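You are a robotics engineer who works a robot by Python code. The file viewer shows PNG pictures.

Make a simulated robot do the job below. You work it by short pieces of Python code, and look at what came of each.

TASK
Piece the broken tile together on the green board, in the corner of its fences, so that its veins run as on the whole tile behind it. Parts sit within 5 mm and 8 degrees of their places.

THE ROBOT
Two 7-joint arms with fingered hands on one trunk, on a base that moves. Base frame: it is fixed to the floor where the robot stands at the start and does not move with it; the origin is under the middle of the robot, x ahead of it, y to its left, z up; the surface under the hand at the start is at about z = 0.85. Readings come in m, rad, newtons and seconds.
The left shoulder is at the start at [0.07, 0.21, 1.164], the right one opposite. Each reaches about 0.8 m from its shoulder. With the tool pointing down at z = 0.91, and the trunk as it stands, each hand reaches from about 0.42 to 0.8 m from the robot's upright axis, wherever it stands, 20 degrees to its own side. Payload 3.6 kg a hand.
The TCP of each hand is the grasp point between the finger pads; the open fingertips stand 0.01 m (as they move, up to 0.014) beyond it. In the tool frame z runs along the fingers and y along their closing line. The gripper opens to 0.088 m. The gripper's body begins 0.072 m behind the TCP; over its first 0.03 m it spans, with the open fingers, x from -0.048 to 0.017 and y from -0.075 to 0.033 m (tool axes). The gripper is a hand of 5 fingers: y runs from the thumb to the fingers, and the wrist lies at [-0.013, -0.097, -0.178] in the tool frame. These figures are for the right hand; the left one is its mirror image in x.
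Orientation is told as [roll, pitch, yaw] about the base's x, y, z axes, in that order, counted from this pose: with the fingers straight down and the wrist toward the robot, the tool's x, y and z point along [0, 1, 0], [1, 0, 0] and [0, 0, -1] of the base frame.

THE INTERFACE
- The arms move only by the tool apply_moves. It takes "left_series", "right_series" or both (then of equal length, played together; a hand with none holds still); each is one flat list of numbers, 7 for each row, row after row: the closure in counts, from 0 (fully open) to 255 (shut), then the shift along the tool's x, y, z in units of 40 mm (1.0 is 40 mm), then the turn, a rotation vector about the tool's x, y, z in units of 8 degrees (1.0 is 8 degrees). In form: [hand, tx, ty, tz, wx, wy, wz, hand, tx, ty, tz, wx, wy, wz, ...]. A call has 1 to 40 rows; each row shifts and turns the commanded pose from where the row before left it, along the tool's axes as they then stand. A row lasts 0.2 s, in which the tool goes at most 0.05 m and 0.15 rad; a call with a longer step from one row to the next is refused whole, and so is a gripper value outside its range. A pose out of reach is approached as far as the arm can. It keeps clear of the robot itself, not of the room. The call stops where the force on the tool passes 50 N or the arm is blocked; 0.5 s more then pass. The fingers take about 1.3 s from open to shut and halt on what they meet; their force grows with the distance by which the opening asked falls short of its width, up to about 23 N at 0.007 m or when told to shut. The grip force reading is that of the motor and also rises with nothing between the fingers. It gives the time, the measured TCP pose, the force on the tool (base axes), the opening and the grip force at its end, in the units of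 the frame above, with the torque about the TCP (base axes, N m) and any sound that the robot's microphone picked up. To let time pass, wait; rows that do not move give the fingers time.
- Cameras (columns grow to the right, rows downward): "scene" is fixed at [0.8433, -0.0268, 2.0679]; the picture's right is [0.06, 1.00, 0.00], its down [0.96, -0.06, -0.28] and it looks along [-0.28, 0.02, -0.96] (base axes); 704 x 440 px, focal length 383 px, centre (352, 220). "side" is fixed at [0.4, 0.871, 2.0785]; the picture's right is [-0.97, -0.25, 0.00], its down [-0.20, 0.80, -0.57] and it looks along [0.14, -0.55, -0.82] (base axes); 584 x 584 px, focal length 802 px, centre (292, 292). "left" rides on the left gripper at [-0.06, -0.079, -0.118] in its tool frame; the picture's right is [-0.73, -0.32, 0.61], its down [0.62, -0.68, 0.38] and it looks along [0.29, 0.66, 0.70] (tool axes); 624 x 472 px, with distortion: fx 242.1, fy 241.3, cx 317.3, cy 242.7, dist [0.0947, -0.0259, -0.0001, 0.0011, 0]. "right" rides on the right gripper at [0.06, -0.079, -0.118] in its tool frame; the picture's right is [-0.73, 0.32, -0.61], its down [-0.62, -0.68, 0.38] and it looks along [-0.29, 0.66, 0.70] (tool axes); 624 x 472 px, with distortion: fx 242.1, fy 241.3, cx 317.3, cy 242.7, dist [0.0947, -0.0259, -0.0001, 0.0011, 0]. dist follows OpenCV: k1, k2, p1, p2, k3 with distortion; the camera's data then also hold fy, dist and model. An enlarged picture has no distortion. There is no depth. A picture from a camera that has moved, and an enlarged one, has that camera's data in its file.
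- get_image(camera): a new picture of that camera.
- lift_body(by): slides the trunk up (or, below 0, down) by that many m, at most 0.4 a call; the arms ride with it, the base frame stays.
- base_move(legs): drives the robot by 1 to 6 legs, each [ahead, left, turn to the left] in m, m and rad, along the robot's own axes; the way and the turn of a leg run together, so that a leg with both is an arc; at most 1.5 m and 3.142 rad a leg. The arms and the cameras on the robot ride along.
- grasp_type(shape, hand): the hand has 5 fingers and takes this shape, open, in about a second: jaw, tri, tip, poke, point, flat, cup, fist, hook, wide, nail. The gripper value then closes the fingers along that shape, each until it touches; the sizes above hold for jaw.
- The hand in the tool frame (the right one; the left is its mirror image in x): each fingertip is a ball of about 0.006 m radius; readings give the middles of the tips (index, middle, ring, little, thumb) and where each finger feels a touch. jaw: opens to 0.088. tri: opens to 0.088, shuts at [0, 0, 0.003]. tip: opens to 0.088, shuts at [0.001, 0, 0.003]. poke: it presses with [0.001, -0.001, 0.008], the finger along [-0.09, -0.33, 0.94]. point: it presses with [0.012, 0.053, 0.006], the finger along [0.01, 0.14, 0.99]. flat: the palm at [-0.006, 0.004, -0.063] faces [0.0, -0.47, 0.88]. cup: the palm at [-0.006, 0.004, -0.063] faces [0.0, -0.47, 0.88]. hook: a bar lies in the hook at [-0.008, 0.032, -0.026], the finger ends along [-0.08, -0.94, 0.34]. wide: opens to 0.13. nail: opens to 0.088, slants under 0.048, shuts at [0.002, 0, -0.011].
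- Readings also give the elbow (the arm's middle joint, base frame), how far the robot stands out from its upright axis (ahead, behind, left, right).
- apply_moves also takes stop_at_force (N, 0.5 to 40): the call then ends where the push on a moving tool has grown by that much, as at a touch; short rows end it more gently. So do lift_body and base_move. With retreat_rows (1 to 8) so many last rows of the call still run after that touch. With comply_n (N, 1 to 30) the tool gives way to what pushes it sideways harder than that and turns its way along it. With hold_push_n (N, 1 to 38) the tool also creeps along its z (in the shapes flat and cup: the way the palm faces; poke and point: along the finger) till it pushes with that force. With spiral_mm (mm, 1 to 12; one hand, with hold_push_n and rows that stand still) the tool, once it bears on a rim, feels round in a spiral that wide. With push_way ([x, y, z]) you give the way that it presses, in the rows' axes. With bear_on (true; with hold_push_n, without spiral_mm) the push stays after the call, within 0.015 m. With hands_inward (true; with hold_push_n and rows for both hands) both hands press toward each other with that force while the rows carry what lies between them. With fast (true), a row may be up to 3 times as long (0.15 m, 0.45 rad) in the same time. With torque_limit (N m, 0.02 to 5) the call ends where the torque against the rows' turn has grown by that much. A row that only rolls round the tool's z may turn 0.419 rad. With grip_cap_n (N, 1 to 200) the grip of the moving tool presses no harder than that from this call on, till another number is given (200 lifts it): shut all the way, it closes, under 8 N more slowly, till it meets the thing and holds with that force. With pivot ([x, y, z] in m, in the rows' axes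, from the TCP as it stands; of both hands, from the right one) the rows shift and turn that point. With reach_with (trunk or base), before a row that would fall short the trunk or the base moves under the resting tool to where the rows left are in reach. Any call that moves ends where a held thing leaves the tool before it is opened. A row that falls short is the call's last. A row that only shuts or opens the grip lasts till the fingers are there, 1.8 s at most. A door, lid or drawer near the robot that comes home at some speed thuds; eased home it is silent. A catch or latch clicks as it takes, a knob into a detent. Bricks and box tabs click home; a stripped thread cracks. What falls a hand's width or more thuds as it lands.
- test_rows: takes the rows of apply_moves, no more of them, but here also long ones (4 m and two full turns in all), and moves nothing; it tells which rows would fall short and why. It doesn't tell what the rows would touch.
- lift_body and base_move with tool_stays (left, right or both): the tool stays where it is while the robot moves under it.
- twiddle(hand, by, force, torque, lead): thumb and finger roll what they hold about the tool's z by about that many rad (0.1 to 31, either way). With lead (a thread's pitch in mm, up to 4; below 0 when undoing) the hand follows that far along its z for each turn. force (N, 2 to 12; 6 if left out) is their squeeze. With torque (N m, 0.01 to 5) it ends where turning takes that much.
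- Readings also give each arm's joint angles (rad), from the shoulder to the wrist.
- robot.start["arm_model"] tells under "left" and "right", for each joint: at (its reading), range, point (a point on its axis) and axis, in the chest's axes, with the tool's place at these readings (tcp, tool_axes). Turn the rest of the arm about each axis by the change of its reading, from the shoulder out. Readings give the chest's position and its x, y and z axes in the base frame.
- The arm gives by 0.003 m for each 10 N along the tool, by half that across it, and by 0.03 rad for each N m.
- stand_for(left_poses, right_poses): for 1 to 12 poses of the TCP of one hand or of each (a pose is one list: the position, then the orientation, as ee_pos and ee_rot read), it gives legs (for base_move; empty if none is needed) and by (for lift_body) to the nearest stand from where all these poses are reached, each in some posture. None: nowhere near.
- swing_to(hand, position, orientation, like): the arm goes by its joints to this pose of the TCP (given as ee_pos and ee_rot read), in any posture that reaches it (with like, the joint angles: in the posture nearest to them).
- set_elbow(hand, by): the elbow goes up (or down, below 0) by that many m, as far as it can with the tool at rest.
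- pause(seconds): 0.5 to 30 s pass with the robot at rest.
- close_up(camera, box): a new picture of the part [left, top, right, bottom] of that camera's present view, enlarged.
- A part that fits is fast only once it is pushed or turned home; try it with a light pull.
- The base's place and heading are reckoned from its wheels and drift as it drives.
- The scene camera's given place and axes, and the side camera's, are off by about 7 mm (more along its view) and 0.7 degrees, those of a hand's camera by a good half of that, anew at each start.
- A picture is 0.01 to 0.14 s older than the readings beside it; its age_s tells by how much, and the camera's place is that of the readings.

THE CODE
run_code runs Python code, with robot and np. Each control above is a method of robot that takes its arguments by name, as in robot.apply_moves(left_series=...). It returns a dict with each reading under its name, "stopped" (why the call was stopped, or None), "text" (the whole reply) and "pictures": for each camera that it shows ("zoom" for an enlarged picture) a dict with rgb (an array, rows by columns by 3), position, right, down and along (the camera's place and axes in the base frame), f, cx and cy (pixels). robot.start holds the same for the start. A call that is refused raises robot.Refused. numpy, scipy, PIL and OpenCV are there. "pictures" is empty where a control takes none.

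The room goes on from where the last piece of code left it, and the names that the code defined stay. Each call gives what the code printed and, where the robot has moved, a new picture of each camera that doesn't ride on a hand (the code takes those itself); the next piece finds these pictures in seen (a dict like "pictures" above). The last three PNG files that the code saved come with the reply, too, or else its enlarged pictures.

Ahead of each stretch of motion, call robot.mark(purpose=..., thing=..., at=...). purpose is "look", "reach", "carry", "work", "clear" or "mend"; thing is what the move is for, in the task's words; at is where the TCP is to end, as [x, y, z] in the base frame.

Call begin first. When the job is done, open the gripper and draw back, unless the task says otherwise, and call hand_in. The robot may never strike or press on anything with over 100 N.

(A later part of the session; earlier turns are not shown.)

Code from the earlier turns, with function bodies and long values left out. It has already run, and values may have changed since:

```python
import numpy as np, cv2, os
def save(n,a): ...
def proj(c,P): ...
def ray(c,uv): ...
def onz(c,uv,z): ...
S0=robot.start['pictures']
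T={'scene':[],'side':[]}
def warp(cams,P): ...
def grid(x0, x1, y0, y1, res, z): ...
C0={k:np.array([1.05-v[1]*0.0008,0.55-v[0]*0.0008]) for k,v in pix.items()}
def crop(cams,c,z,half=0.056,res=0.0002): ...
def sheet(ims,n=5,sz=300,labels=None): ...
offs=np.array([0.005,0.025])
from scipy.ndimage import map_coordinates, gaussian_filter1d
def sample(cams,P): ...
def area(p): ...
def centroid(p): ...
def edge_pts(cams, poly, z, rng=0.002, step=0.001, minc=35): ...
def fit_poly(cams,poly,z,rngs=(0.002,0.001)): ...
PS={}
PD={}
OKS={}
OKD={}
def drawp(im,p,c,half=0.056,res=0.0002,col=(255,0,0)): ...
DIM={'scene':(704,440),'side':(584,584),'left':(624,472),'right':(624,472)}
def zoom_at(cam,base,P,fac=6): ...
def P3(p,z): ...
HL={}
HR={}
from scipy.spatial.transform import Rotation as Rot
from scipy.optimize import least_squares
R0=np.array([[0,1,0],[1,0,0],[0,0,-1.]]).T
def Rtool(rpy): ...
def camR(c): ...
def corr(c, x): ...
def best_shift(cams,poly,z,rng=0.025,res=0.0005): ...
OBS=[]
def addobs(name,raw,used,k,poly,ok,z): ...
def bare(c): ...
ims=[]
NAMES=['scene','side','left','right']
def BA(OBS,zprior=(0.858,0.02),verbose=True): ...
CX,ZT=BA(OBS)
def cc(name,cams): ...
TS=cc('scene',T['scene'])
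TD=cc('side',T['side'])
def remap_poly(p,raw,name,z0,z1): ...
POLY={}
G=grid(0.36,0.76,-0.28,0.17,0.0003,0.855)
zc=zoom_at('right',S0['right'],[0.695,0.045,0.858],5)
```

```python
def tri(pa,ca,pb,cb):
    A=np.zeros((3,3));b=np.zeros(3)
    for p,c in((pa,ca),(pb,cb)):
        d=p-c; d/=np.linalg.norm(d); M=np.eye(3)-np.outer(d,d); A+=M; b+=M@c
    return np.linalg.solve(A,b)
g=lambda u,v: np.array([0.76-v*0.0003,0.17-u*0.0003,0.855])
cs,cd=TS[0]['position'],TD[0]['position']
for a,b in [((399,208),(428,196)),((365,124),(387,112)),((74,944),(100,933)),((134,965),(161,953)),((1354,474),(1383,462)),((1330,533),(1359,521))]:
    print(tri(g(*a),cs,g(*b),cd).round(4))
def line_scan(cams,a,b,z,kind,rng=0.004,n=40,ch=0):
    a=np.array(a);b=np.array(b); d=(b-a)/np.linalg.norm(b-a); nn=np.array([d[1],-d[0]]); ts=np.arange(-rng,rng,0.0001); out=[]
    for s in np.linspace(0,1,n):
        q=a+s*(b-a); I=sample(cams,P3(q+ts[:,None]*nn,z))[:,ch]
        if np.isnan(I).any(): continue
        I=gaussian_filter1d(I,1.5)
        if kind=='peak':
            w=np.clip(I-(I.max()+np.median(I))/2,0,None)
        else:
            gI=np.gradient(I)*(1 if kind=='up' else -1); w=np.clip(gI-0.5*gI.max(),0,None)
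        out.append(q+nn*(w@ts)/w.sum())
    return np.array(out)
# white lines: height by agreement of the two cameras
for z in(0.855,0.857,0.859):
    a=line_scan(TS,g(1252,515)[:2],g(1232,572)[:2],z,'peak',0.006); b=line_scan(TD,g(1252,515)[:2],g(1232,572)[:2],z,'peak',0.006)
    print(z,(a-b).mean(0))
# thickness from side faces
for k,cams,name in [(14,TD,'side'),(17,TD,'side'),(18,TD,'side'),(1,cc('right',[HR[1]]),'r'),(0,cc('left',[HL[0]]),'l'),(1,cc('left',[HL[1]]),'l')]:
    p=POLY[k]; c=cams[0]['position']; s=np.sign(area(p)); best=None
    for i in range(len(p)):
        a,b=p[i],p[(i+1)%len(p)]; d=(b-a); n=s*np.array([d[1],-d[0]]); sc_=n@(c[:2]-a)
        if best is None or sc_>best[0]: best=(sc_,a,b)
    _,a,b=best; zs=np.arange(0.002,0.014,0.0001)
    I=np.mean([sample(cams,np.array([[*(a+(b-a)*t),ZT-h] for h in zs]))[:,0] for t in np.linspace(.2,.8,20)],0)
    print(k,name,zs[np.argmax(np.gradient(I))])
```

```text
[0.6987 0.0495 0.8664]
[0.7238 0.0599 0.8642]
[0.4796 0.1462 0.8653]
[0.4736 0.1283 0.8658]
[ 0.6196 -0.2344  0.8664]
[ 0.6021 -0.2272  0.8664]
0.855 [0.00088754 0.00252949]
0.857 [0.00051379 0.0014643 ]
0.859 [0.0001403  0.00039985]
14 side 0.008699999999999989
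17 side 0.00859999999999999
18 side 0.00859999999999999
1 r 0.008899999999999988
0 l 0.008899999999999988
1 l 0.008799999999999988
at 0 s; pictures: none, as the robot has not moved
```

```python
ZB=ZT-0.009+0.008; ZF=0.8662
def fitline(p):
    w=np.ones(len(p))
    for it in range(10):
        m=(w@p)/w.sum(); U,S,Vt=np.linalg.svd((p-m)*np.sqrt(w)[:,None]); n=Vt[1]; r=(p-m)@n; w=1/(1+(r/0.0002)**2)
    return n,n@m,np.median(np.abs(r))
def show(name,p):
    n,c,r=fitline(p); 
    if n[np.argmax(np.abs(n))]<0: n,c=-n,-c
    print(name,np.degrees(np.arctan2(n[1],n[0])).round(2),round(c,5),round(r,5)); return n,c
A=np.array([0.6987,0.0495]); th=np.radians(-19.5); ev=np.array([np.cos(th),np.sin(th)]); eu=np.array([ev[1],-ev[0]])
# eu: to the right along far fence; ev: away from robot
def mid(p): return ((p-A)@eu).mean().round(5),((p-A)@ev).mean().round(5)
for nm,cams in(('scene',TS),('side',TD)):
    p=line_scan(cams,A+0.01*eu,A+0.28*eu,ZF,'down',0.003); L1=show(nm+' far',p); print(mid(p))
    p=line_scan(cams,A-0.01*ev,A-0.23*ev,ZF,'up',0.003); L2=show(nm+' left',p); print(mid(p))
    p=line_scan(cams,A+0.01*eu-0.216*ev,A+(0.26 if nm=='scene' else 0.05)*eu-0.216*ev,ZB,'peak',0.004); L3=show(nm+' white near',p); print(mid(p))
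    p=line_scan(cams,A+0.27*eu-(0.18 if nm=='scene' else 0.01)*ev,A+0.27*eu-(0.21 if nm=='scene' else 0.13)*ev,ZB,'peak',0.004); L4=show(nm+' white right',p); print(mid(p))
REF=robot.close_up(camera='side',box=[105,55,275,245])['pictures']['zoom']
save('s1.png',cv2.resize(REF['rgb'],None,fx=2,fy=2,interpolation=cv2.INTER_CUBIC))
```

```text
scene far -19.44 0.64368 2e-05
(np.float64(0.145), np.float64(0.00144))
scene left 70.65 0.27844 5e-05
(np.float64(0.0001), np.float64(-0.12))
scene white near -19.43 0.42712 2e-05
(np.float64(0.135), np.float64(-0.21515))
scene white right 70.51 0.00936 3e-05
(np.float64(0.27047), np.float64(-0.195))
side far -19.42 0.64355 2e-05
(np.float64(0.145), np.float64(0.00126))
side left 70.57 0.27887 1e-05
(np.float64(0.0002), np.float64(-0.12))
side white near -19.43 0.42726 1e-05
(np.float64(0.03), np.float64(-0.21512))
side white right 70.56 0.00864 1e-05
(np.float64(0.27061), np.float64(-0.07))
at 0 s; pictures: s1.png
```

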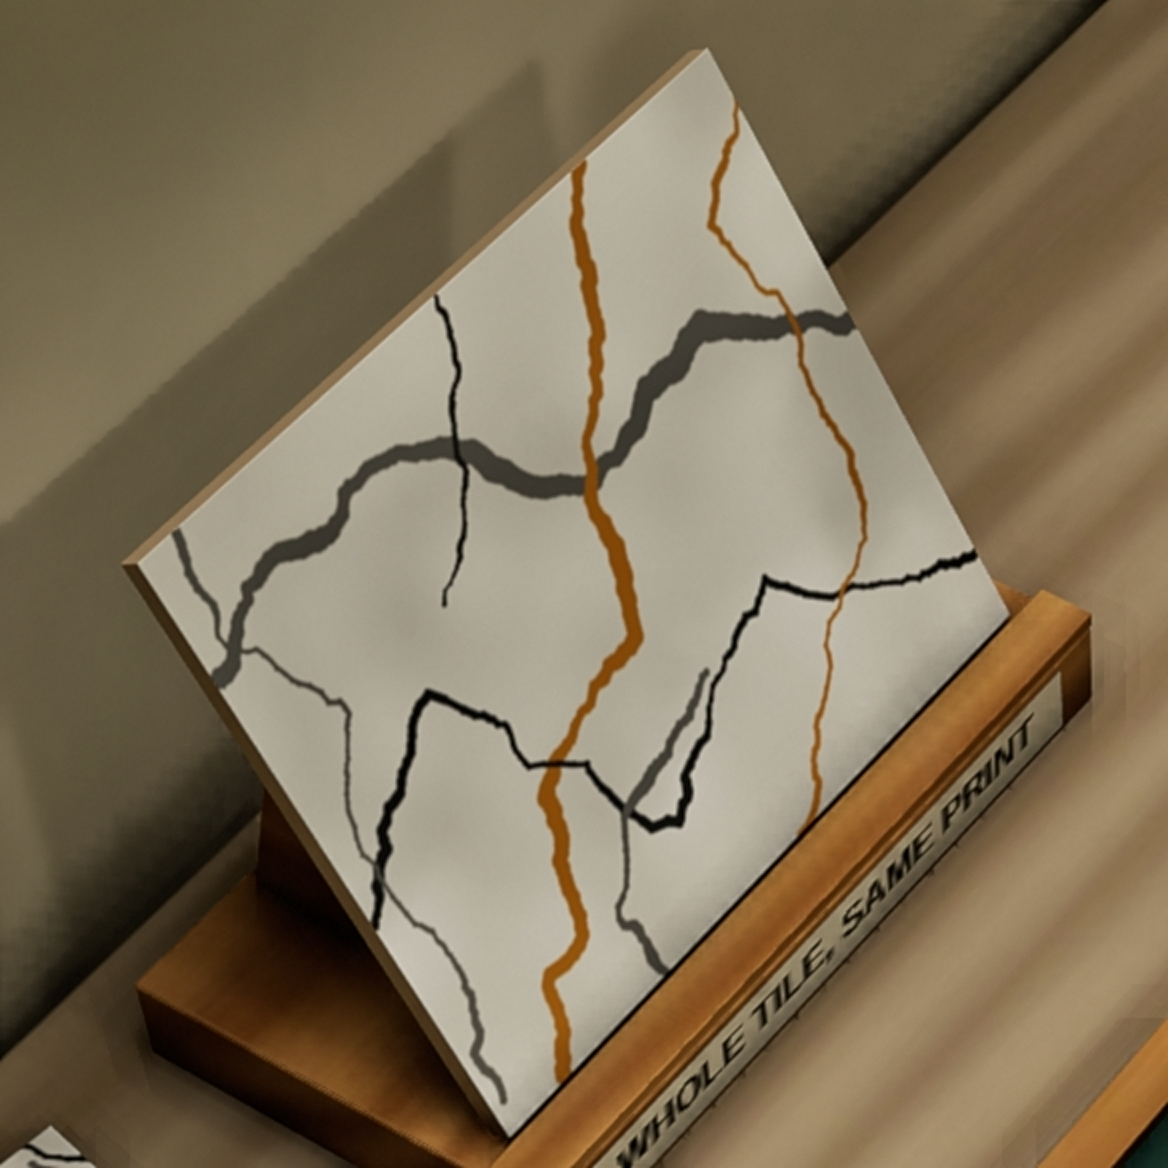

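```python
TW,TH=0.270,0.216
th=np.radians(-19.43); ev=np.array([np.cos(th),np.sin(th)]); eu=np.array([ev[1],-ev[0]])
A=A+0.0012*ev+0.0000*eu
RES=0.0005
src=np.float32([[137,567],[707,48],[1008,615],[510,1137]])/2
Wp,Hp=int(TW/RES),int(TH/RES)
Hm=cv2.getPerspectiveTransform(src,np.float32([[0,0],[Wp,0],[Wp,Hp],[0,Hp]]))
ref=cv2.warpPerspective(REF['rgb'],Hm,(Wp,Hp),flags=cv2.INTER_CUBIC)
def feat(im,mask=None):
    im=im.astype(np.float32); L=im[...,0].copy()
    if mask is not None: L[~mask]=0
    bg=cv2.GaussianBlur(cv2.dilate(L,np.ones((31,31),np.uint8)),(0,0),3)
    org=np.clip(((im[...,0]-im[...,2])/(im[...,0]+10)-0.25)/0.4,0,1)
    dark=np.clip((0.85-im[...,0]/(bg+1))/0.35,0,1)*(1-org)
    return np.stack([org,dark],-1)
FR=feat(ref); pad=100
FRp=cv2.GaussianBlur(cv2.copyMakeBorder(FR,pad,pad,pad,pad,cv2.BORDER_CONSTANT,value=0),(0,0),1.5)
OUT=cv2.copyMakeBorder(np.zeros((Hp+6,Wp+6),np.float32),pad-3,pad-3,pad-3,pad-3,cv2.BORDER_CONSTANT,value=1)
def R2(a): return np.array([[np.cos(a),-np.sin(a)],[np.sin(a),np.cos(a)]])
CEN={k:centroid(POLY[k]) for k in POLY}
LOC={k:POLY[k]-CEN[k] for k in POLY}   # outline about centroid in world axes at start
TEX={}
for k in range(20):
    TEX[k]=crop(TD if k in(16,19) else TS,CEN[k],ZT,half=0.05,res=RES)
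def pmask(k,er=0):
    q=np.stack([(0.05-LOC[k][:,1])/RES,(0.05-LOC[k][:,0])/RES],-1); m=np.zeros((200,200),np.uint8)
    cv2.fillPoly(m,[np.round(q*16).astype(np.int32)],1,8,4)
    return cv2.erode(m,np.ones((2*er+1,2*er+1),np.uint8)) if er else m
MATCH={}
for k in range(20):
    m=pmask(k,2); F=cv2.GaussianBlur(feat(TEX[k],m>0)*pmask(k,1)[...,None],(0,0),1.5); cand=[]
    for a in range(0,360,2):
        M=cv2.getRotationMatrix2D((100,100),a,1); Fr=cv2.warpAffine(F,M,(200,200)); mr=cv2.warpAffine(m.astype(np.float32),M,(200,200))
        e=cv2.matchTemplate((FRp**2).sum(-1)+2*OUT,mr,cv2.TM_CCORR)-2*cv2.matchTemplate(FRp,Fr*mr[...,None],cv2.TM_CCORR)+((Fr**2).sum(-1)*mr).sum()
        i,j=np.unravel_index(e.argmin(),e.shape); cand.append((e[i,j],a,j,i))
    cand.sort(); b=cand[0]; s2=[c for c in cand if np.hypot(c[2]-b[2],c[3]-b[3])>20 or abs((c[1]-b[1]+180)%360-180)>25][0]
    MATCH[k]=b; print(k,np.round(b,0),np.round(s2,0))
def render(M_,base):
    out=base.copy()
    for k,(e,a,j,i) in M_.items():
        M=cv2.getRotationMatrix2D((100,100),a,1); M[:,2]+=[j-100+20,i-100+20]
        im=cv2.warpAffine(TEX[k],M,out.shape[1::-1]); m=cv2.warpAffine(pmask(k,1),M,out.shape[1::-1])>0
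        out[m]=im[m]
    for k,(e,a,j,i) in M_.items(): cv2.putText(out,str(k),(int(j)+10,int(i)+25),0,0.6,(0,0,255),2)
    return out
rb=cv2.copyMakeBorder(ref,20,20,20,20,cv2.BORDER_CONSTANT,value=0)
save('s1.png',cv2.resize(np.hstack([rb,render(MATCH,rb*0)]),None,fx=1.5,fy=1.5))
```

```text
0 [ 29. 302. 265. 269.] [845. 318. 282. 258.]
1 [ 31. 198. 364.  62.] [421.  18. 375.  63.]
2 [ 15. 216. 391. 160.] [491. 158. 219. 110.]
3 [ 21. 234.  48. 385.] [394.  54. 409.  51.]
4 [ 16. 296. 388. 378.] [325. 116. 353. 375.]
5 [  8.  20.  63. 277.] [158. 110. 421. 257.]
6 [ 26. 206. 150. 369.] [721. 198. 296. 253.]
7 [ 11. 358. 264. 383.] [177. 158. 356. 254.]
8 [  7.  86. 488.  48.] [165. 272. 399. 383.]
9 [ 31. 334. 169. 269.] [568. 142. 254. 256.]
10 [ 14. 352. 256.  36.] [172.  44. 144. 222.]
11 [  8. 124. 163. 176.] [103. 192. 345. 257.]
12 [ 18. 260.  53. 165.] [332. 174. 182. 190.]
13 [  9. 216. 371. 262.] [205.  66. 200. 159.]
14 [ 10. 184. 496. 387.] [ 88. 178. 471. 376.]
15 [ 29. 282. 493. 162.] [706. 330. 318. 298.]
16 [ 65. 210. 263. 147.] [991. 184. 140. 252.]
17 [ 18. 254. 155.  66.] [487. 270.  53.  73.]
18 [  7. 208. 489. 283.] [179. 344. 371. 367.]
19 [  9. 218.  52.  50.] [493.  20. 121.  67.]
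at 0 s; pictures: s1.png
```

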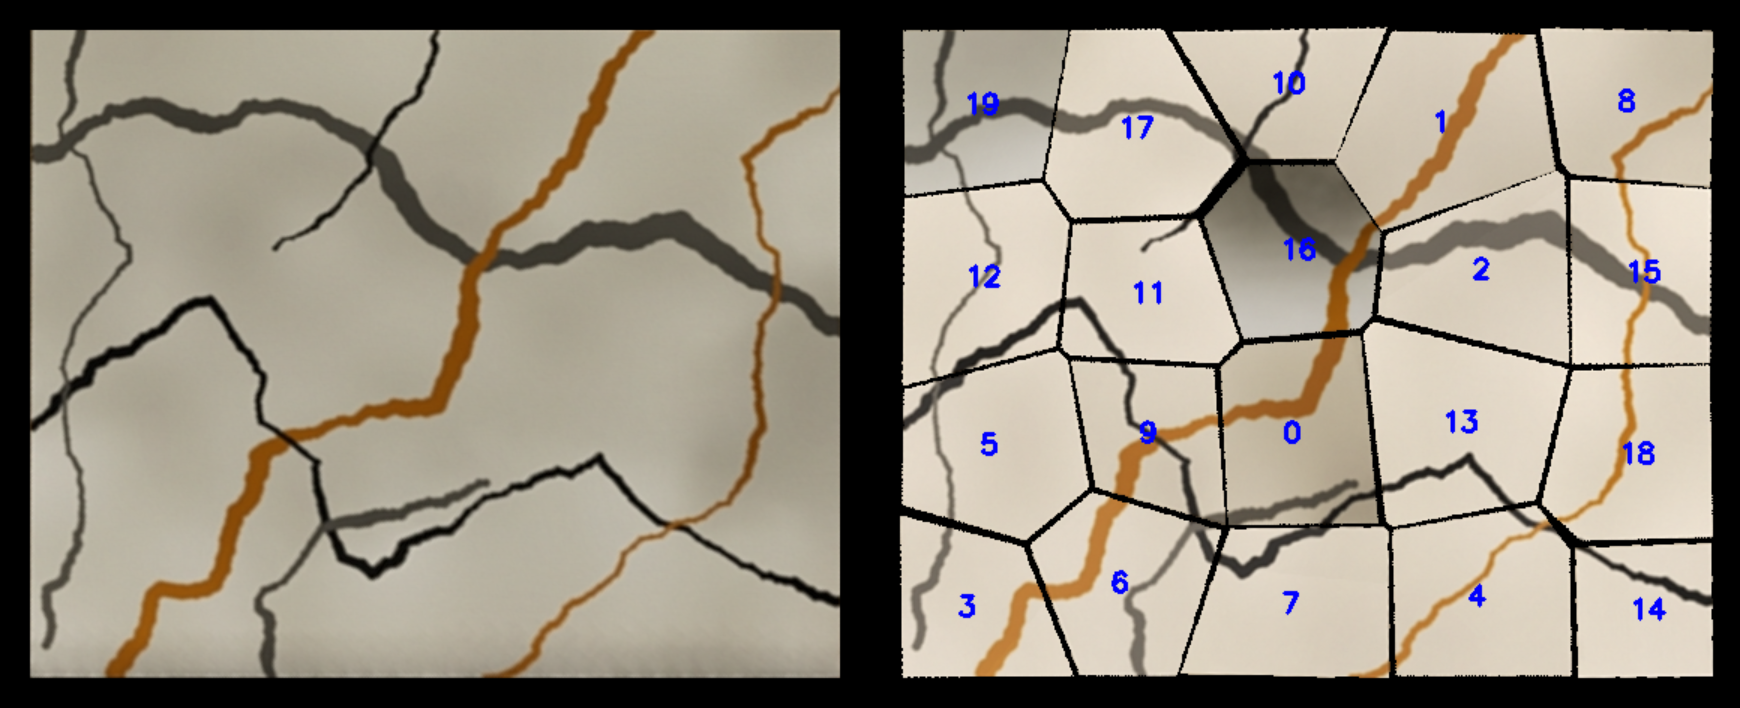

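```python
def wrap(a): return (a+np.pi)%(2*np.pi)-np.pi
for k in LOC:
    print(k,np.sign(area(LOC[k])),end=' ')
pose0={k:np.array([-MATCH[k][3]*RES,-MATCH[k][2]*RES,wrap(np.radians(MATCH[k][1]))]) for k in MATCH}
def place(k,p): return LOC[k]@R2(p[2]).T+p[:2]
def edges(P):
    s=np.sign(area(P)); Q=np.roll(P,-1,0); d=Q-P; L=np.linalg.norm(d,axis=1); n=s*np.stack([d[:,1],-d[:,0]],1)/L[:,None]
    return P,Q,n,L
PAIRS=[];BORD=[];NB={}
for k in range(20):
    P,Q,n,L=edges(place(k,pose0[k]))
    for i in range(len(P)):
        m=(P[i]+Q[i])/2
        if abs(m[0])<0.003 and n[i,0]>0.95: BORD.append((k,i,'far')); NB[k,i]='far'; continue
        if abs(m[1])<0.003 and n[i,1]>0.95: BORD.append((k,i,'left')); NB[k,i]='left'; continue
        if abs(m[0]+TH)<0.003 and n[i,0]<-0.95: BORD.append((k,i,'near')); NB[k,i]='near'; continue
        if abs(m[1]+TW)<0.003 and n[i,1]<-0.95: BORD.append((k,i,'right')); NB[k,i]='right'; continue
        for k2 in range(20):
            if k2==k: continue
            P2,Q2,n2,L2=edges(place(k2,pose0[k2]))
            for j in range(len(P2)):
                if np.linalg.norm((P2[j]+Q2[j])/2-m)<0.004 and n[i]@n2[j]<-0.9:
                    NB[k,i]=k2
                    if k<k2: PAIRS.append((k,i,k2,j,L[i]))
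def fres(x):
    ps=x[:60].reshape(20,3); gap,W,H=x[60:63]; E={k:edges(place(k,ps[k])) for k in range(20)}; r=[]
    for k,i,k2,j,L in PAIRS:
        w=1 if L>0.012 else 0.2
        if (k,k2) in((16,17),): w=0.1
        P,Q,n,_=E[k]; P2,Q2,n2,_=E[k2]
        r+=[w*((P2[j]-Q[i])@n[i]-gap),w*((Q2[j]-P[i])@n[i]-gap)]
    for k,i,s in BORD:
        for p in(E[k][0][i],E[k][1][i]):
            r.append({'far':p[0],'left':p[1],'near':p[0]+H,'right':p[1]+W}[s])
    return np.array(r)*1e4
s=least_squares(fres,np.concatenate([np.array([pose0[k] for k in range(20)]).ravel(),[0.0005,TW,TH]]),loss='soft_l1',x_scale=0.001)
print('\ngap,W,H',s.x[60:],'rms mm',np.sqrt(np.mean(fres(s.x)**2))/10,np.abs(fres(s.x)).max()/10)
GOAL={k:s.x[3*k:3*k+3].copy() for k in range(20)}
for k in range(20):
    P,Q,n,L=edges(place(k,GOAL[k]))
    print(k,'at',CEN[k].round(3),'goal',(GOAL[k][:2]*1000).round(1),'turn',np.degrees(wrap(GOAL[k][2]+th)).round(0),[(NB.get((k,i)),int(L[i]*1000),int(round(np.degrees(np.arctan2(n[i,1],n[i,0]))))) for i in range(len(P))])
```

```text
0 -1.0 1 -1.0 2 -1.0 3 -1.0 4 -1.0 5 -1.0 6 -1.0 7 -1.0 8 -1.0 9 -1.0 10 -1.0 11 -1.0 12 -1.0 13 -1.0 14 -1.0 15 -1.0 16 -1.0 17 -1.0 18 -1.0 19 -1.0 
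gap,W,H [0.00029288 0.2682921  0.21456061] rms mm 0.23119420100244978 2.339961720623237
0 at [0.986 0.048] goal [-133.7 -131.3] turn -77.0 [(13, 63, -84), (7, 51, -178), (9, 53, 93), (11, 11, 45), (16, 39, 6)]
1 at [0.929 0.146] goal [ -30.8 -180.7] turn 180.0 [(2, 61, -160), (16, 28, 125), (10, 47, 67), ('far', 48, 0), (8, 46, -80)]
2 at [0.83  0.274] goal [ -80.2 -193.8] turn -164.0 [(13, 67, 166), (16, 27, 84), (1, 62, 20), (8, 4, -48), (15, 62, -89)]
3 at [0.79  0.099] goal [-191.2  -24.3] turn -146.0 [('near', 58, 180), ('left', 55, 90), (5, 43, -15), (6, 47, -69)]
4 at [0.719 0.387] goal [-188.  -192.3] turn -84.0 [(18, 18, -53), (14, 42, -90), ('near', 59, -180), (7, 49, 91), (13, 49, 10)]
5 at [0.691 0.288] goal [-138.5  -31.2] turn 1.0 [(12, 53, 15), (11, 4, -41), (9, 43, -80), (6, 27, -140), (3, 43, 165), ('left', 39, 90)]
6 at [0.71  0.146] goal [-183.7  -74.5] turn -174.0 [('near', 32, -180), (3, 47, 111), (5, 27, 40), (9, 46, -17), (7, 51, -108)]
7 at [0.618 0.201] goal [-190.6 -131. ] turn -20.0 [(0, 51, 2), (13, 2, -46), (4, 49, -89), ('near', 70, -180), (6, 51, 72)]
8 at [0.591 0.401] goal [ -24.6 -241.5] turn 68.0 [(1, 46, 100), ('far', 58, 0), ('right', 52, -90), (15, 47, 176), (2, 4, 128)]
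9 at [0.56  0.299] goal [-134.3  -83.7] turn -46.0 [(11, 48, -3), (0, 53, -87), (6, 46, 163), (5, 43, 100)]
10 at [0.519 0.208] goal [ -18.8 -126.3] turn -28.0 [('far', 72, 0), (1, 47, -113), (16, 29, 180), (17, 50, 120)]
11 at [ 0.667 -0.332] goal [-88.1 -80.7] turn 104.0 [(5, 4, 136), (12, 41, 84), (17, 42, 2), (16, 43, -71), (0, 11, -135), (9, 49, 176)]
12 at [ 0.621 -0.457] goal [-82.9 -26.1] turn -119.0 [(11, 41, -96), (5, 53, -165), ('left', 63, 90), (19, 47, 7), (17, 16, -56)]
13 at [ 0.535 -0.547] goal [-130.4 -183.7] turn -164.0 [(4, 49, -170), (7, 2, 139), (0, 63, 96), (16, 5, 50), (2, 67, -14), (18, 45, -104)]
14 at [ 0.528 -0.293] goal [-192.2 -245.4] turn 164.0 [('near', 45, 180), (4, 44, 90), (18, 46, 1), ('right', 45, -90)]
15 at [ 0.522 -0.396] goal [ -81.1 -244.5] turn -97.0 [('right', 58, -90), (18, 46, -179), (2, 62, 91), (8, 47, -4)]
16 at [ 0.418 -0.255] goal [ -73.5 -130.1] turn -169.0 [(0, 39, -174), (11, 42, 109), (17, 24, 50), (10, 28, 1), (1, 28, -56), (2, 27, -96), (13, 6, -134)]
17 at [ 0.42  -0.378] goal [-33.9 -77.1] turn -126.0 [(16, 25, -129), (11, 40, -178), (12, 16, 124), (19, 51, 79), ('far', 31, 0), (10, 49, -60)]
18 at [ 0.386 -0.503] goal [-141.3 -242.2] turn -172.0 [(14, 44, -179), (4, 18, 136), (13, 46, 76), (15, 46, 1), ('right', 58, -90)]
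19 at [ 0.271 -0.494] goal [-25.7 -25.4] turn -162.0 [(12, 47, -173), ('left', 55, 90), ('far', 56, 0), (17, 51, -101)]
at 0 s; pictures: none, as the robot has not moved
```

```python
AM=robot.start['arm_model']
def skew(w): return np.array([[0,-w[2],w[1]],[w[2],0,-w[0]],[-w[1],w[0],0]])
class Arm:
    def __init__(s,h):
        m=AM[h]; s.h=h; s.q0=np.array(m['at']); s.lo,s.hi=np.array(m['range']).T; s.pt=np.array(m['point']); s.ax=np.array(m['axis']); s.ax/=np.linalg.norm(s.ax,axis=1)[:,None]
        s.tcp=np.array(m['tcp']); U,_,Vt=np.linalg.svd(np.array(m['tool_axes']).T); s.Rt=U@Vt
        s.K=[skew(a) for a in s.ax]; s.K2=[k@k for k in s.K]
    def fk(s,q):
        R=np.eye(3); t=np.zeros(3); P=[];W=[]
        for i in range(7):
            P.append(R@s.pt[i]+t); W.append(R@s.ax[i]); a=q[i]-s.q0[i]
            Ri=np.eye(3)+np.sin(a)*s.K[i]+(1-np.cos(a))*s.K2[i]
            t=t+R@(s.pt[i]-Ri@s.pt[i]); R=R@Ri
        return R@s.tcp+t,R@s.Rt,np.array(P),np.array(W)
ARM={h:Arm(h) for h in('left','right')}
for h in ARM:
    a=ARM[h]; p,R,P,W=a.fk(np.zeros(7)); print(h,p.round(3)); print(P.round(4)); print(W.round(3)); print(R.round(3))
print(robot.stand_for(left_poses=[[0.986,0.048,0.86,0,0,0]]))
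```

```text
left [ 0.039  0.198 -0.798]
[[ 6.690e-02  1.420e-01  4.000e-04]
 [ 6.690e-02  2.100e-01  4.000e-04]
 [ 6.710e-02  2.101e-01 -9.160e-02]
 [ 9.680e-02  2.100e-01 -3.062e-01]
 [ 6.800e-02  2.101e-01 -3.995e-01]
 [ 6.850e-02  2.102e-01 -5.975e-01]
 [ 6.860e-02  2.102e-01 -6.525e-01]]
[[ 0.    -1.    -0.   ]
 [ 1.     0.     0.003]
 [-0.003 -0.     1.   ]
 [-0.    -1.    -0.   ]
 [-0.003 -0.     1.   ]
 [-0.    -1.    -0.   ]
 [-0.003 -0.     1.   ]]
[[ 0.   0.8 -0.6]
 [ 1.   0.   0. ]
 [ 0.  -0.6 -0.8]]
right [ 0.039 -0.198 -0.798]
[[ 6.690e-02 -1.427e-01  3.000e-04]
 [ 6.690e-02 -2.106e-01  3.000e-04]
 [ 6.710e-02 -2.106e-01 -9.180e-02]
 [ 9.690e-02 -2.106e-01 -3.064e-01]
 [ 6.800e-02 -2.105e-01 -3.996e-01]
 [ 6.860e-02 -2.104e-01 -5.976e-01]
 [ 6.870e-02 -2.103e-01 -6.526e-01]]
[[ 0.    -1.    -0.   ]
 [-1.     0.    -0.003]
 [ 0.003  0.    -1.   ]
 [-0.    -1.    -0.   ]
 [ 0.003  0.    -1.   ]
 [-0.    -1.    -0.   ]
 [ 0.003  0.    -1.   ]]
[[ 0.   0.8 -0.6]
 [ 1.   0.   0. ]
 [ 0.  -0.6 -0.8]]
{'stopped': None, 'text': 'legs: [[0.375, 0.0, 0.0]]\nby: 0.0', 'legs': [[0.375, 0.0, 0.0]], 'by': 0.0, 'pictures': {}}
at 0 s; pictures: scene, side
```

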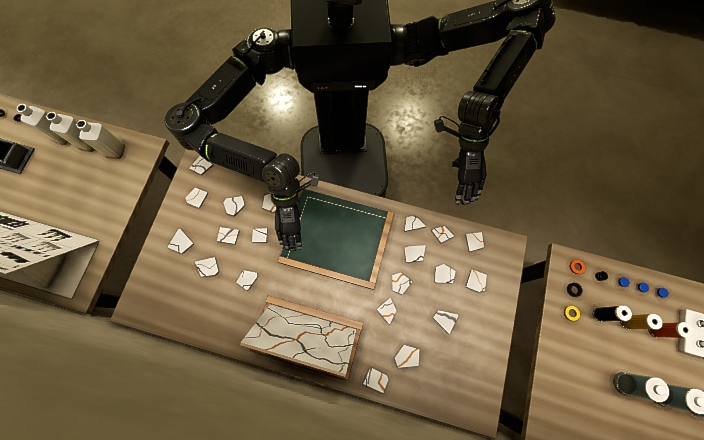

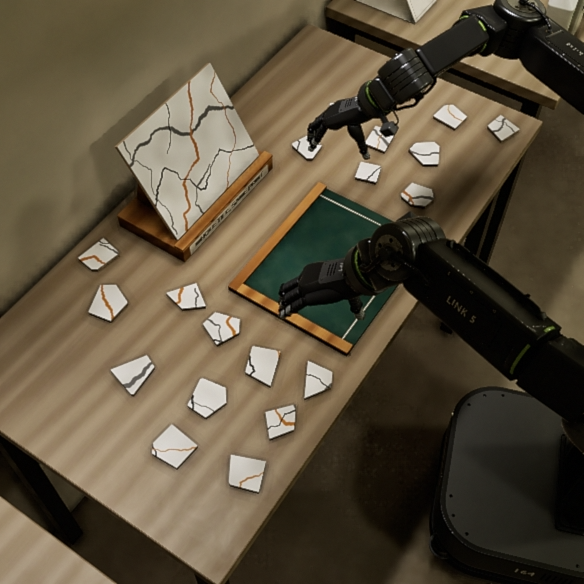

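```python
def Ry(a): 
    c,s=np.cos(a),np.sin(a); return np.array([[c,0,s],[0,1,0],[-s,0,c]])
def Rz(a): 
    c,s=np.cos(a),np.sin(a); return np.array([[c,-s,0],[s,c,0],[0,0,1.]])
RT0=np.array([[0,0.7986,-0.6018],[1,0,0],[0,-0.6018,-0.7986]])
SW=np.radians(np.arange(-180,180,4.0))
E0=np.array([0.029,0,-0.3065]); F0=np.array([-0.029,0,-0.2915]); LU,LF=np.linalg.norm(E0),np.linalg.norm(F0)
def ik_all(h,p,R):
    # p,R in the chest frame; returns q (N,7) over the swivel, elbow (N,3), margin (N)
    sg=1 if h=='left' else -1; a=ARM[h]
    S=np.array([0.0705,sg*0.2103,0]); Wp=p+R@np.array([sg*0.013,-0.097,-0.178]); D=Wp-S; L=np.linalg.norm(D)
    if L>=0.598 or L<0.2: return None
    q4=np.pi-np.arccos((LU**2+LF**2-L*L)/(2*LU*LF))+np.arctan(0.029/0.3065)+np.arctan(0.029/0.2915)
    w0=E0+Ry(-q4)@F0; u0=w0/np.linalg.norm(w0); v0=E0-(E0@u0)*u0; v0/=np.linalg.norm(v0); B0=np.stack([u0,v0,np.cross(u0,v0)],1)
    u=D/L; e1=np.array([0,0,1.])-u[2]*u; e1/=np.linalg.norm(e1); e2=np.cross(u,e1)*-sg
    v=np.cos(SW)[:,None]*e1+np.sin(SW)[:,None]*e2
    B=np.stack([np.broadcast_to(u,v.shape),v,np.cross(u,v)],2); R3=B@B0.T
    qs=[];el=[]
    # R3=Ry(-q1)Rx(sg q2)Rz(sg q3)
    for br in(0,1):
        b=np.arcsin(np.clip(-R3[:,1,2],-1,1)); aa=np.arctan2(R3[:,0,2],R3[:,2,2]); c=np.arctan2(R3[:,1,0],R3[:,1,1])
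        if br: b=wrap(np.pi-b); aa=wrap(aa+np.pi); c=wrap(c+np.pi)
        Rw=np.swapaxes(R3@Ry(-q4),1,2)@(R@RT0.T)
        for bw in(1,-1):
            be=bw*np.arccos(np.clip(Rw[:,2,2],-1,1)); al=np.arctan2(bw*Rw[:,1,2],bw*Rw[:,0,2]); ga=np.arctan2(bw*Rw[:,2,1],-bw*Rw[:,2,0])
            qs.append(np.stack([-aa,sg*b,sg*c,np.full_like(b,q4),sg*al,-be,sg*ga],1)); el.append(S+R3@E0)
    q=np.concatenate(qs); el=np.concatenate(el)
    m=np.minimum(q-a.lo,a.hi-q).min(1)
    return q,el,m
st=robot.start
for h in ARM:
    Rc=np.array(st['chest axes']).T; p=Rc.T@(np.array(st[h+'_ee_pos'])-st['chest position']); R=Rc.T@Rtool(st[h+'_ee_rot'])
    q,el,m=ik_all(h,p,R); i=np.argmin(np.abs(q-st[h+'_joint angles']).sum(1)); print(q[i].round(2),st[h+'_joint angles'],el[i]+st['chest position'],st[h+'_elbow'],np.degrees(SW[i%len(SW)]))
def feas(h,xy,yaw,base=(0,0,0),zc=1.163,z=0.865,mm=0.06):
    Rb=Rz(base[2]); p=Rb.T@(np.array([xy[0]-base[0],xy[1]-base[1],z-zc])); R=Rb.T@Rz(yaw)@R0
    r=ik_all(h,p,R)
    if r is None: return -1
    q,el,m=r; sg=1 if h=='left' else -1
    ok=(el[:,2]+zc>1.0)&((sg*el[:,1]>0.2)|(el[:,0]>0.22))
    return m[ok].max() if ok.any() else -1
yaws=np.arange(-180,180,10)
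for zc in(1.163,1.28,1.38):
    print('zc',zc,' yaw -180..170')
    for xy in[(0.4,0.0),(0.5,0.0),(0.6,0),(0.7,0),(0.3,-0.5),(0.45,-0.3),(0.55,-0.5),(0.6,-0.3)]:
        print(xy,''.join(('#' if feas('right',xy,np.radians(y),zc=zc)>0.1 else '.')+('|' if y in(-100,-10,80) else '') for y in yaws))
```

```text
[-0.32  2.25  0.61  1.93  1.79 -1.02  0.79] [-0.314, 2.26, 0.597, 1.93, 1.796, -1.011, 0.798] [0.15989435 0.43814346 1.35122446] [0.1557, 0.4366, 1.3541] 64.0
[ 1.6   0.78 -1.4   1.85 -2.06  1.43 -2.07] [1.635, 0.782, -1.445, 1.859, -2.047, 1.414, -2.054] [ 0.3110547  -0.40507935  1.17499441] [0.3065, -0.4063, 1.1833] 96.00000000000001
zc 1.163  yaw -180..170
(0.4, 0.0) ##.......|..#######|#########|#########
(0.5, 0.0) .........|...######|#########|######...
(0.6, 0) .........|....#####|#########|##.......
(0.7, 0) .........|.......##|#####....|.........
(0.3, -0.5) #########|#########|#########|#########
(0.45, -0.3) .........|....#####|#########|#####....
(0.55, -0.5) .....####|#########|#######..|.........
(0.6, -0.3) .........|.########|#########|#........
zc 1.28  yaw -180..170
(0.4, 0.0) ##.......|....#####|#########|#########
(0.5, 0.0) .........|...######|#########|######...
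(0.6, 0) .........|....#####|#########|.........
(0.7, 0) .........|.........|.........|.........
(0.3, -0.5) #########|#########|#########|#########
(0.45, -0.3) ##.......|..#######|#########|#######..
(0.55, -0.5) .......##|#########|####.....|.........
(0.6, -0.3) ........#|#########|########.|.........
zc 1.38  yaw -180..170
(0.4, 0.0) #........|......###|#########|#########
(0.5, 0.0) .........|...######|#########|###......
(0.6, 0) .........|.......##|######...|.........
(0.7, 0) .........|.........|.........|.........
(0.3, -0.5) #########|#########|#########|#########
(0.45, -0.3) .########|#########|#########|######...
(0.55, -0.5) .........|.########|#........|.........
(0.6, -0.3) .........|..#######|#####....|.........
at 0 s; pictures: none, as the robot has not moved
```

```python
def tab(p): 
    p=np.asarray(p,float); return np.concatenate([[p[:2]@ev,-p[:2]@eu],p[2:]])
REFc=corr(REF,CX['side'])
g0=lambda u,v: P3(remap_poly(np.array([[1.05-v*0.0008,0.55-u*0.0008]]),S0['scene'],'scene',0.858,0.858)[0],0.858)
for nm,s_,o in [('TL',(137,567),(752,111)),('TR',(707,48),(1141,245)),('lipR',(1090,618),(1040,411)),('lipL',(490,1168),(678,286)),('baseBL',(137,990),(746,90))]:
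    p=tri(onz(REFc,np.array(s_)/2,0.858),cd,g0(*o),cs); print(nm,p.round(3),tab(p).round(3))
print('A',tab(A))
for k in range(20): print(k,tab(CEN[k]).round(3),end='; ')
print('table edge',tab(g0(0,592)),tab(g0(910,910)))
z1=robot.close_up(camera='side',box=[330,130,584,384])['pictures']['zoom']; save('s1.png',np.clip(255*(z1['rgb']/255.)**0.55,0,255).astype(np.uint8))
z2=robot.close_up(camera='scene',box=[200,20,520,220])['pictures']['zoom']; save('s2.png',np.clip(255*(z2['rgb']/255.)**0.55,0,255).astype(np.uint8))
z3=robot.close_up(camera='side',box=[200,200,584,584])['pictures']['zoom']; save('s3.png',np.clip(255*(z3['rgb']/255.)**0.55,0,255).astype(np.uint8))
```

```text
TL [ 0.941 -0.037  1.076] [0.9   0.278 1.076]
TR [ 0.852 -0.29   1.077] [0.9   0.01  1.077]
lipR [ 0.725 -0.262  0.889] [ 0.771 -0.005  0.889]
lipL [0.83  0.021 0.908] [0.776 0.296 0.908]
baseBL [ 0.977 -0.035  0.883] [0.933 0.292 0.883]
A [0.64364164 0.27910692]
0 [0.914 0.373]; 1 [0.827 0.447]; 2 [0.691 0.535]; 3 [0.712 0.356]; 4 [0.549 0.604]; 5 [0.556 0.502]; 6 [0.621 0.374]; 7 [0.516 0.396]; 8 [0.424 0.575]; 9 [0.429 0.468]; 10 [0.421 0.369]; 11 [ 0.74  -0.091]; 12 [ 0.738 -0.224]; 13 [ 0.687 -0.338]; 14 [ 0.595 -0.101]; 15 [ 0.624 -0.199]; 16 [ 0.479 -0.102]; 17 [ 0.522 -0.217]; 18 [ 0.531 -0.346]; 19 [ 0.42  -0.375]; table edge [0.36011927 0.72524714 0.858     ] [ 0.36141095 -0.0446384   0.858     ]
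at 0 s; pictures: s1.png, s2.png, s3.png
```

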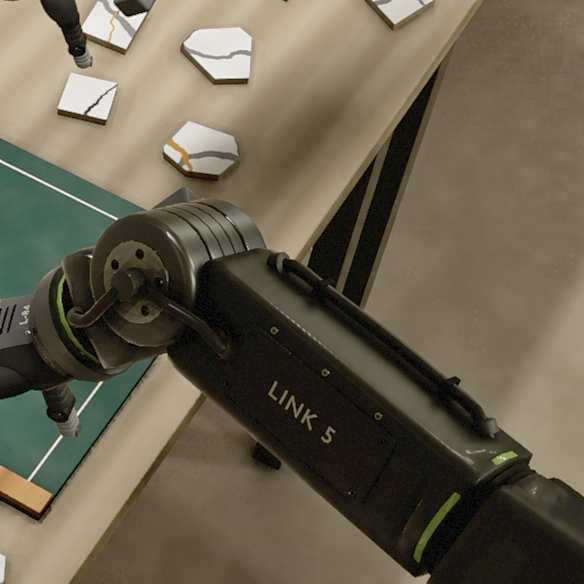

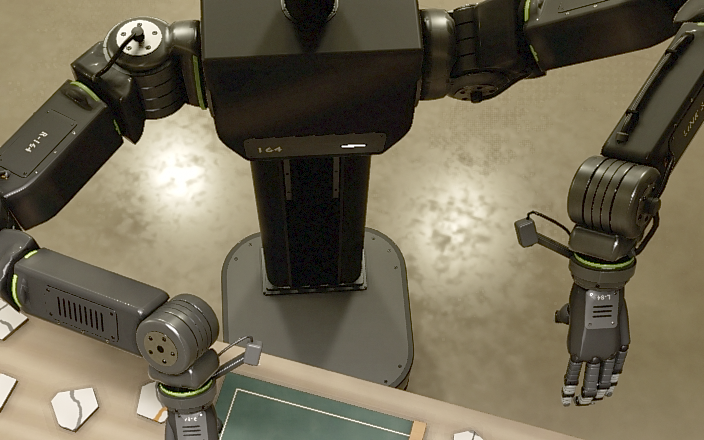

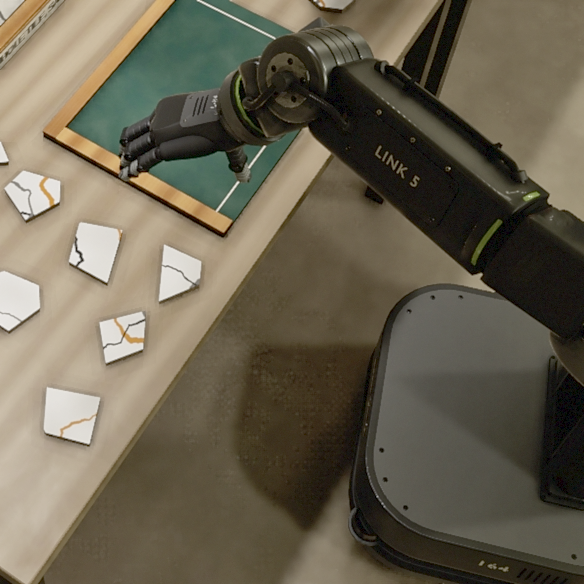

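```python
def chord(P,o,d):
    # intersections of the line o+t d with convex P: (t+, edge+, t-, edge-)
    A_,B_,n,L=edges(P); den=n@d; t=np.einsum('ij,ij->i',n,A_-o)/np.where(np.abs(den)<1e-9,1e-9,den)
    ip=np.where(den>1e-6,t,9).argmin(); im=np.where(den<-1e-6,t,-9).argmax()
    return t[ip],ip,t[im],im
def cands(k,maxdev=16):
    P=place(k,GOAL[k])-GOAL[k][:2]; A_,B_,n,L=edges(P); out=[]
    for a in range(0,180,3):
        d=np.array([np.cos(np.radians(a)),np.sin(np.radians(a))]); l=np.array([-d[1],d[0]]); best=None
        for off in(0,0.002,-0.002,0.004,-0.004):
            o=l*off; tp,ip,tm,im=chord(P,o,d); p1=o+tp*d; p2=o+tm*d
            dv=max(np.degrees(np.arccos(np.clip(n[ip]@d,-1,1))),np.degrees(np.arccos(np.clip(-n[im]@d,-1,1))))
            e=min(np.linalg.norm(p1-A_[ip]),np.linalg.norm(p1-B_[ip]),np.linalg.norm(p2-A_[im]),np.linalg.norm(p2-B_[im]))
            if dv<=maxdev and e>=0.006 and tp-tm<0.072: best=(a,off,round(dv,1),round(e,4),round(tp-tm,4),NB.get((k,ip)),NB.get((k,im))); break
        if best: out.append(best)
    return out
CAND={k:cands(k,20) for k in range(20)}
for k in range(20):
    groups={}
    for c in CAND[k]: groups.setdefault(frozenset(c[5:]),[]).append(c)
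    print(k,int(np.degrees(wrap(GOAL[k][2]+th))),[(min(g_,key=lambda c:c[2]+abs(c[1])*1000),len(g_)) for g_ in groups.values()])
```

```text
0 -76 [((3, 0, np.float64(2.5), np.float64(0.0168), np.float64(0.0622), 16, 7), 12), ((96, 0, np.float64(2.7), np.float64(0.0247), np.float64(0.0494), 9, 13), 12)]
1 179 [((9, 0, np.float64(11.4), np.float64(0.0143), np.float64(0.0587), 'far', 2), 6), ((84, 0, np.float64(16.6), np.float64(0.0116), np.float64(0.0658), 10, 8), 3)]
2 -163 [((3, 0, np.float64(17.4), np.float64(0.0268), np.float64(0.0496), 1, 13), 1), ((87, 0, np.float64(4.0), np.float64(0.0106), np.float64(0.0628), 16, 15), 10)]
3 -145 [((174, 0, np.float64(8.9), np.float64(0.0154), np.float64(0.0484), 'near', 5), 8), ((99, 0, np.float64(12.0), np.float64(0.0182), np.float64(0.0488), 'left', 6), 6)]
4 -83 [((6, 0, np.float64(6.0), np.float64(0.0213), np.float64(0.0543), 13, 'near'), 10), ((90, 0, np.float64(1.4), np.float64(0.016), np.float64(0.0598), 7, 14), 13)]
5 1 [((0, 0, np.float64(14.9), np.float64(0.0109), np.float64(0.0559), 12, 3), 3), ((27, -0.002, np.float64(13.0), np.float64(0.0071), np.float64(0.0577), 12, 6), 4), ((96, 0, np.float64(6.0), np.float64(0.0169), np.float64(0.0605), 'left', 9), 10)]
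6 -173 [((171, 0, np.float64(9.1), np.float64(0.0106), np.float64(0.0583), 'near', 9), 8), ((57, 0, np.float64(16.8), np.float64(0.0067), np.float64(0.0594), 5, 7), 3)]
7 -20 [((0, 0, np.float64(1.9), np.float64(0.0231), np.float64(0.05), 0, 'near'), 13), ((81, 0, np.float64(10.4), np.float64(0.019), np.float64(0.0616), 6, 4), 7)]
8 67 [((177, 0, np.float64(3.0), np.float64(0.0196), np.float64(0.0505), 15, 'far'), 12), ((96, 0, np.float64(6.0), np.float64(0.0185), np.float64(0.054), 1, 'right'), 10)]
9 -46 [((171, 0, np.float64(7.5), np.float64(0.0173), np.float64(0.0466), 6, 11), 9), ((96, 0, np.float64(4.0), np.float64(0.0157), np.float64(0.0453), 5, 0), 11)]
10 -28 [((0, 0, np.float64(0.4), np.float64(0.0125), np.float64(0.0439), 'far', 16), 13)]
11 104 [((0, 0, np.float64(3.5), np.float64(0.0178), np.float64(0.047), 17, 9), 12), ((96, 0, np.float64(13.2), np.float64(0.0147), np.float64(0.0532), 12, 16), 5)]
12 -119 [((12, 0, np.float64(5.1), np.float64(0.02), np.float64(0.0585), 19, 5), 10), ((87, 0, np.float64(3.0), np.float64(0.0204), np.float64(0.0539), 'left', 11), 11)]
13 -164 [((177, 0, np.float64(12.6), np.float64(0.0211), np.float64(0.0586), 4, 2), 5), ((87, 0, np.float64(11.3), np.float64(0.0207), np.float64(0.0611), 0, 18), 6)]
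14 163 [((0, 0, np.float64(1.0), np.float64(0.0229), np.float64(0.0447), 18, 'near'), 13), ((90, 0, np.float64(0.4), np.float64(0.0219), np.float64(0.0459), 4, 'right'), 13)]
15 -97 [((0, 0, np.float64(3.6), np.float64(0.0227), np.float64(0.0605), 8, 18), 12), ((90, 0, np.float64(1.0), np.float64(0.0286), np.float64(0.047), 2, 'right'), 13)]
16 -168 [((3, 0, np.float64(2.6), np.float64(0.0142), np.float64(0.0571), 10, 0), 11), ((66, -0.004, np.float64(18.0), np.float64(0.0074), np.float64(0.059), 17, 2), 1), ((96, 0.004, np.float64(13.1), np.float64(0.0069), np.float64(0.0537), 11, 2), 3), ((117, 0, np.float64(7.9), np.float64(0.0081), np.float64(0.0537), 11, 1), 9)]
17 -126 [((0, 0, np.float64(2.0), np.float64(0.0108), np.float64(0.0632), 'far', 11), 11), ((66, 0, np.float64(15.2), np.float64(0.0065), np.float64(0.062), 19, 16), 4), ((123, 0.004, np.float64(2.8), np.float64(0.0065), np.float64(0.0603), 12, 10), 6)]
18 -172 [((0, 0, np.float64(1.2), np.float64(0.0185), np.float64(0.0579), 15, 14), 13), ((84, 0, np.float64(8.3), np.float64(0.0194), np.float64(0.0535), 13, 'right'), 8)]
19 -161 [((3, 0, np.float64(3.8), np.float64(0.0202), np.float64(0.0528), 'far', 12), 11), ((84, 0, np.float64(5.9), np.float64(0.0223), np.float64(0.0512), 'left', 17), 10)]
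at 0 s; pictures: none, as the robot has not moved
```

```python
NS=len(SW)
def sols(h,xy,yaw,base=(0,0,0),zc=1.163,z=0.865):
    Rb=Rz(base[2]); p=Rb.T@(np.array([xy[0]-base[0],xy[1]-base[1],z-zc])); R=Rb.T@Rz(yaw)@R0
    r=ik_all(h,p,R)
    if r is None: return None
    q,el,m=r; sg=1 if h=='left' else -1
    ok=(el[:,2]+zc>1.0)&((sg*el[:,1]>0.2)|(el[:,0]>0.24))
    return q,el,np.where(ok,m,-1)
for zc in(1.163,1.27):
  for xy in[(0.4,0.0),(0.5,0.0),(0.3,-0.5),(0.55,-0.3)]:
    print(zc,xy)
    for b in range(4):
        line=''
        for y in range(-180,180,20):
            r=sols('right',xy,np.radians(y),zc=zc)
            if r is None: line+='      .     '; continue
            q,el,m=r; i=b*NS+m[b*NS:(b+1)*NS].argmax()
            line+=(f'{y}:{np.degrees(SW[i%NS]):.0f}/{q[i,6]:.1f} ' if m[i]>0.08 else '. ')
        print('  ',b,line)
```

```text
1.163 (0.4, 0.0)
   0 -180:44/-2.3 . . . . . -60:32/2.9 -40:36/2.8 -20:40/2.7 0:48/2.4 20:60/2.0 40:64/1.6 60:68/1.0 80:72/0.1 100:80/-0.6 120:76/-1.2 140:64/-1.6 160:56/-2.0 
   1 -180:44/0.8 . . . . . -60:36/-0.2 -40:36/-0.3 -20:40/-0.5 0:48/-0.7 20:60/-1.2 40:68/-1.6 60:68/-2.1 80:52/-2.8 100:72/2.5 120:76/2.0 140:64/1.5 160:52/1.1 
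   2 . . . . . . . . . . . . . . . . . . 
   3 . . . . . . . . . . . . . . . . . . 
1.163 (0.5, 0.0)
   0 . . . . . . -60:36/2.6 -40:40/2.5 -20:48/2.3 0:56/2.0 20:68/1.6 40:76/1.0 60:84/0.3 80:80/-0.4 100:76/-1.1 120:68/-1.5 140:56/-1.9 . 
   1 . . . . . . -60:36/-0.6 -40:40/-0.7 -20:48/-0.9 0:56/-1.1 20:68/-1.6 40:76/-2.1 60:60/-2.7 80:64/2.6 100:76/2.1 120:64/1.6 140:48/1.1 . 
   2 . . . . . . . . . . . . . . . . . . 
   3 . . . . . . . . . . . . . . . . . . 
1.163 (0.3, -0.5)
   0 -180:-56/2.0 -160:-56/1.7 -140:-52/1.5 -120:-52/0.8 -100:-52/-0.9 -80:-60/-1.3 -60:-80/-1.4 -40:-60/-2.0 -20:-40/-2.5 0:112/-0.2 20:108/-0.7 40:4/-2.6 60:-4/-2.7 80:-4/-2.8 . 120:-28/2.9 140:-32/2.7 160:-44/2.3 
   1 -180:-52/-1.1 -160:-56/-1.4 -140:-52/-1.7 -120:-52/-2.3 -100:-52/2.3 -80:-60/1.8 -60:-80/1.7 -40:-60/1.1 -20:-40/0.6 0:-4/0.3 20:-24/0.3 40:-20/0.3 60:-20/0.2 80:-20/0.1 100:-20/-0.0 120:-24/-0.2 140:-32/-0.5 160:-40/-0.8 
   2 -180:8/2.9 -160:12/2.9 -140:16/2.9 -120:40/2.8 -100:36/2.7 -80:24/2.7 -60:16/2.8 -40:16/2.7 -20:20/2.7 0:40/1.5 20:56/-1.0 40:68/-1.3 60:64/-1.7 80:56/-2.0 100:44/-2.3 120:32/-2.7 140:28/-2.9 . 
   3 -180:20/-0.1 -160:24/-0.1 -140:28/-0.2 -120:28/-0.3 -100:28/-0.3 -80:20/-0.4 -60:40/-0.9 -40:64/-1.6 -20:56/-1.9 0:28/-0.0 20:52/2.0 40:56/1.7 60:36/1.0 80:24/0.7 100:16/0.4 120:4/0.1 140:8/0.0 160:12/-0.1 
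1.163 (0.55, -0.3)
   0 . . . . . -80:48/2.4 -60:56/2.2 -40:64/1.9 -20:72/1.5 0:76/1.1 20:80/0.4 40:80/-0.4 60:76/-1.0 80:68/-1.5 100:60/-1.9 . . . 
   1 . . . . . -80:48/-0.7 -60:56/-0.9 -40:64/-1.2 -20:72/-1.6 0:76/-2.1 20:68/-2.6 40:64/2.7 60:76/2.1 80:64/1.6 100:52/1.2 . . . 
   2 . . . . . . . . -20:40/2.0 0:40/1.7 20:36/1.3 40:28/-1.8 . . . . . . 
   3 . . . . . . . . -20:40/-1.2 0:40/-1.4 20:36/-1.9 40:32/1.5 . . . . . . 
1.27 (0.4, 0.0)
   0 -180:52/-2.4 -160:44/-2.6 . . . . . -40:48/2.9 -20:52/2.7 0:60/2.4 20:72/1.9 40:84/1.3 60:84/0.8 80:88/-0.0 100:88/-0.8 120:80/-1.3 140:72/-1.7 160:60/-2.1 
   1 -180:52/0.8 -160:44/0.5 . . . -80:44/-0.1 -60:44/-0.2 -40:48/-0.3 -20:52/-0.5 0:60/-0.8 20:52/-0.9 40:104/-2.2 60:96/-2.6 80:132/2.7 100:84/2.4 120:80/1.8 140:72/1.4 160:60/1.1 
   2 . . . . . . . . . . . . . . . . . . 
   3 . . . . . . . . . . . . . . . . . . 
1.27 (0.5, 0.0)
   0       .           .           .           .     . . -60:48/2.6 -40:52/2.5 -20:56/2.3 0:68/2.0 20:76/1.6 40:88/0.9 60:92/0.2 80:88/-0.6 100:80/-1.2 120:72/-1.7 140:56/-2.1       .     
   1       .           .           .           .     . . -60:48/-0.5 -40:52/-0.7 -20:56/-0.8 0:68/-1.2 20:60/-1.3 40:88/-2.2 60:64/-2.6 80:72/2.5 100:80/1.9 120:68/1.4 140:52/1.0       .     
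   2       .           .           .           .     . . . . . . . . . . . . .       .     
   3       .           .           .           .     . . . . . . . . . . . . .       .     
1.27 (0.3, -0.5)
   0 -180:-64/2.0 -160:-68/1.7 -140:-64/1.4 -120:-64/0.7 -100:-64/-0.7 -80:-72/-1.2 -60:-76/-1.6 -40:112/0.8 -20:120/0.1 0:116/-0.4 20:108/-0.8 40:96/-1.3 60:80/-1.7 80:56/-2.1 100:48/-2.4 120:48/-2.6 140:-48/2.6 160:-56/2.3 
   1 -180:-64/-1.1 -160:-68/-1.5 -140:-64/-1.8 -120:-64/-2.5 -100:-64/2.4 -80:60/-0.8 . -40:116/-2.4 -20:100/-2.8 0:124/2.7 20:108/2.3 40:96/1.9 60:80/1.5 80:52/1.0 100:48/0.8 120:48/0.6 140:-48/-0.6 160:-56/-0.8 
   2 . . . . . -80:48/2.5 -60:36/2.5 -40:28/2.5 -20:28/2.4 0:40/2.2 20:32/-2.5 40:16/-2.6 60:52/-1.9 . . . . . 
   3 . . . . . -80:48/-0.6 . . -20:8/-0.3 0:20/-0.2 20:28/0.5 40:40/1.1 60:40/1.0 80:32/0.7 . . . . 
1.27 (0.55, -0.3)
   0       .           .     . . -100:44/2.6 -80:52/2.5 -60:56/2.3 -40:64/2.0 -20:72/1.6 0:76/1.2 20:80/0.4 40:80/-0.5 60:80/-1.2 80:72/-1.7 100:56/-2.1       .           .           .     
   1       .           .     . -120:-44/-1.0 -100:44/-0.5 -80:52/-0.7 -60:56/-0.8 -40:64/-1.1 -20:60/-1.3 0:84/-2.1 20:64/-2.5 40:64/2.5 60:72/1.9 80:60/1.4 100:44/1.0       .           .           .     
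   2       .           .     . . . . . . . . . . . . .       .           .           .     
   3       .           .     . . . . . . . . . . . . .       .           .           .
at 0 s; pictures: none, as the robot has not moved
```

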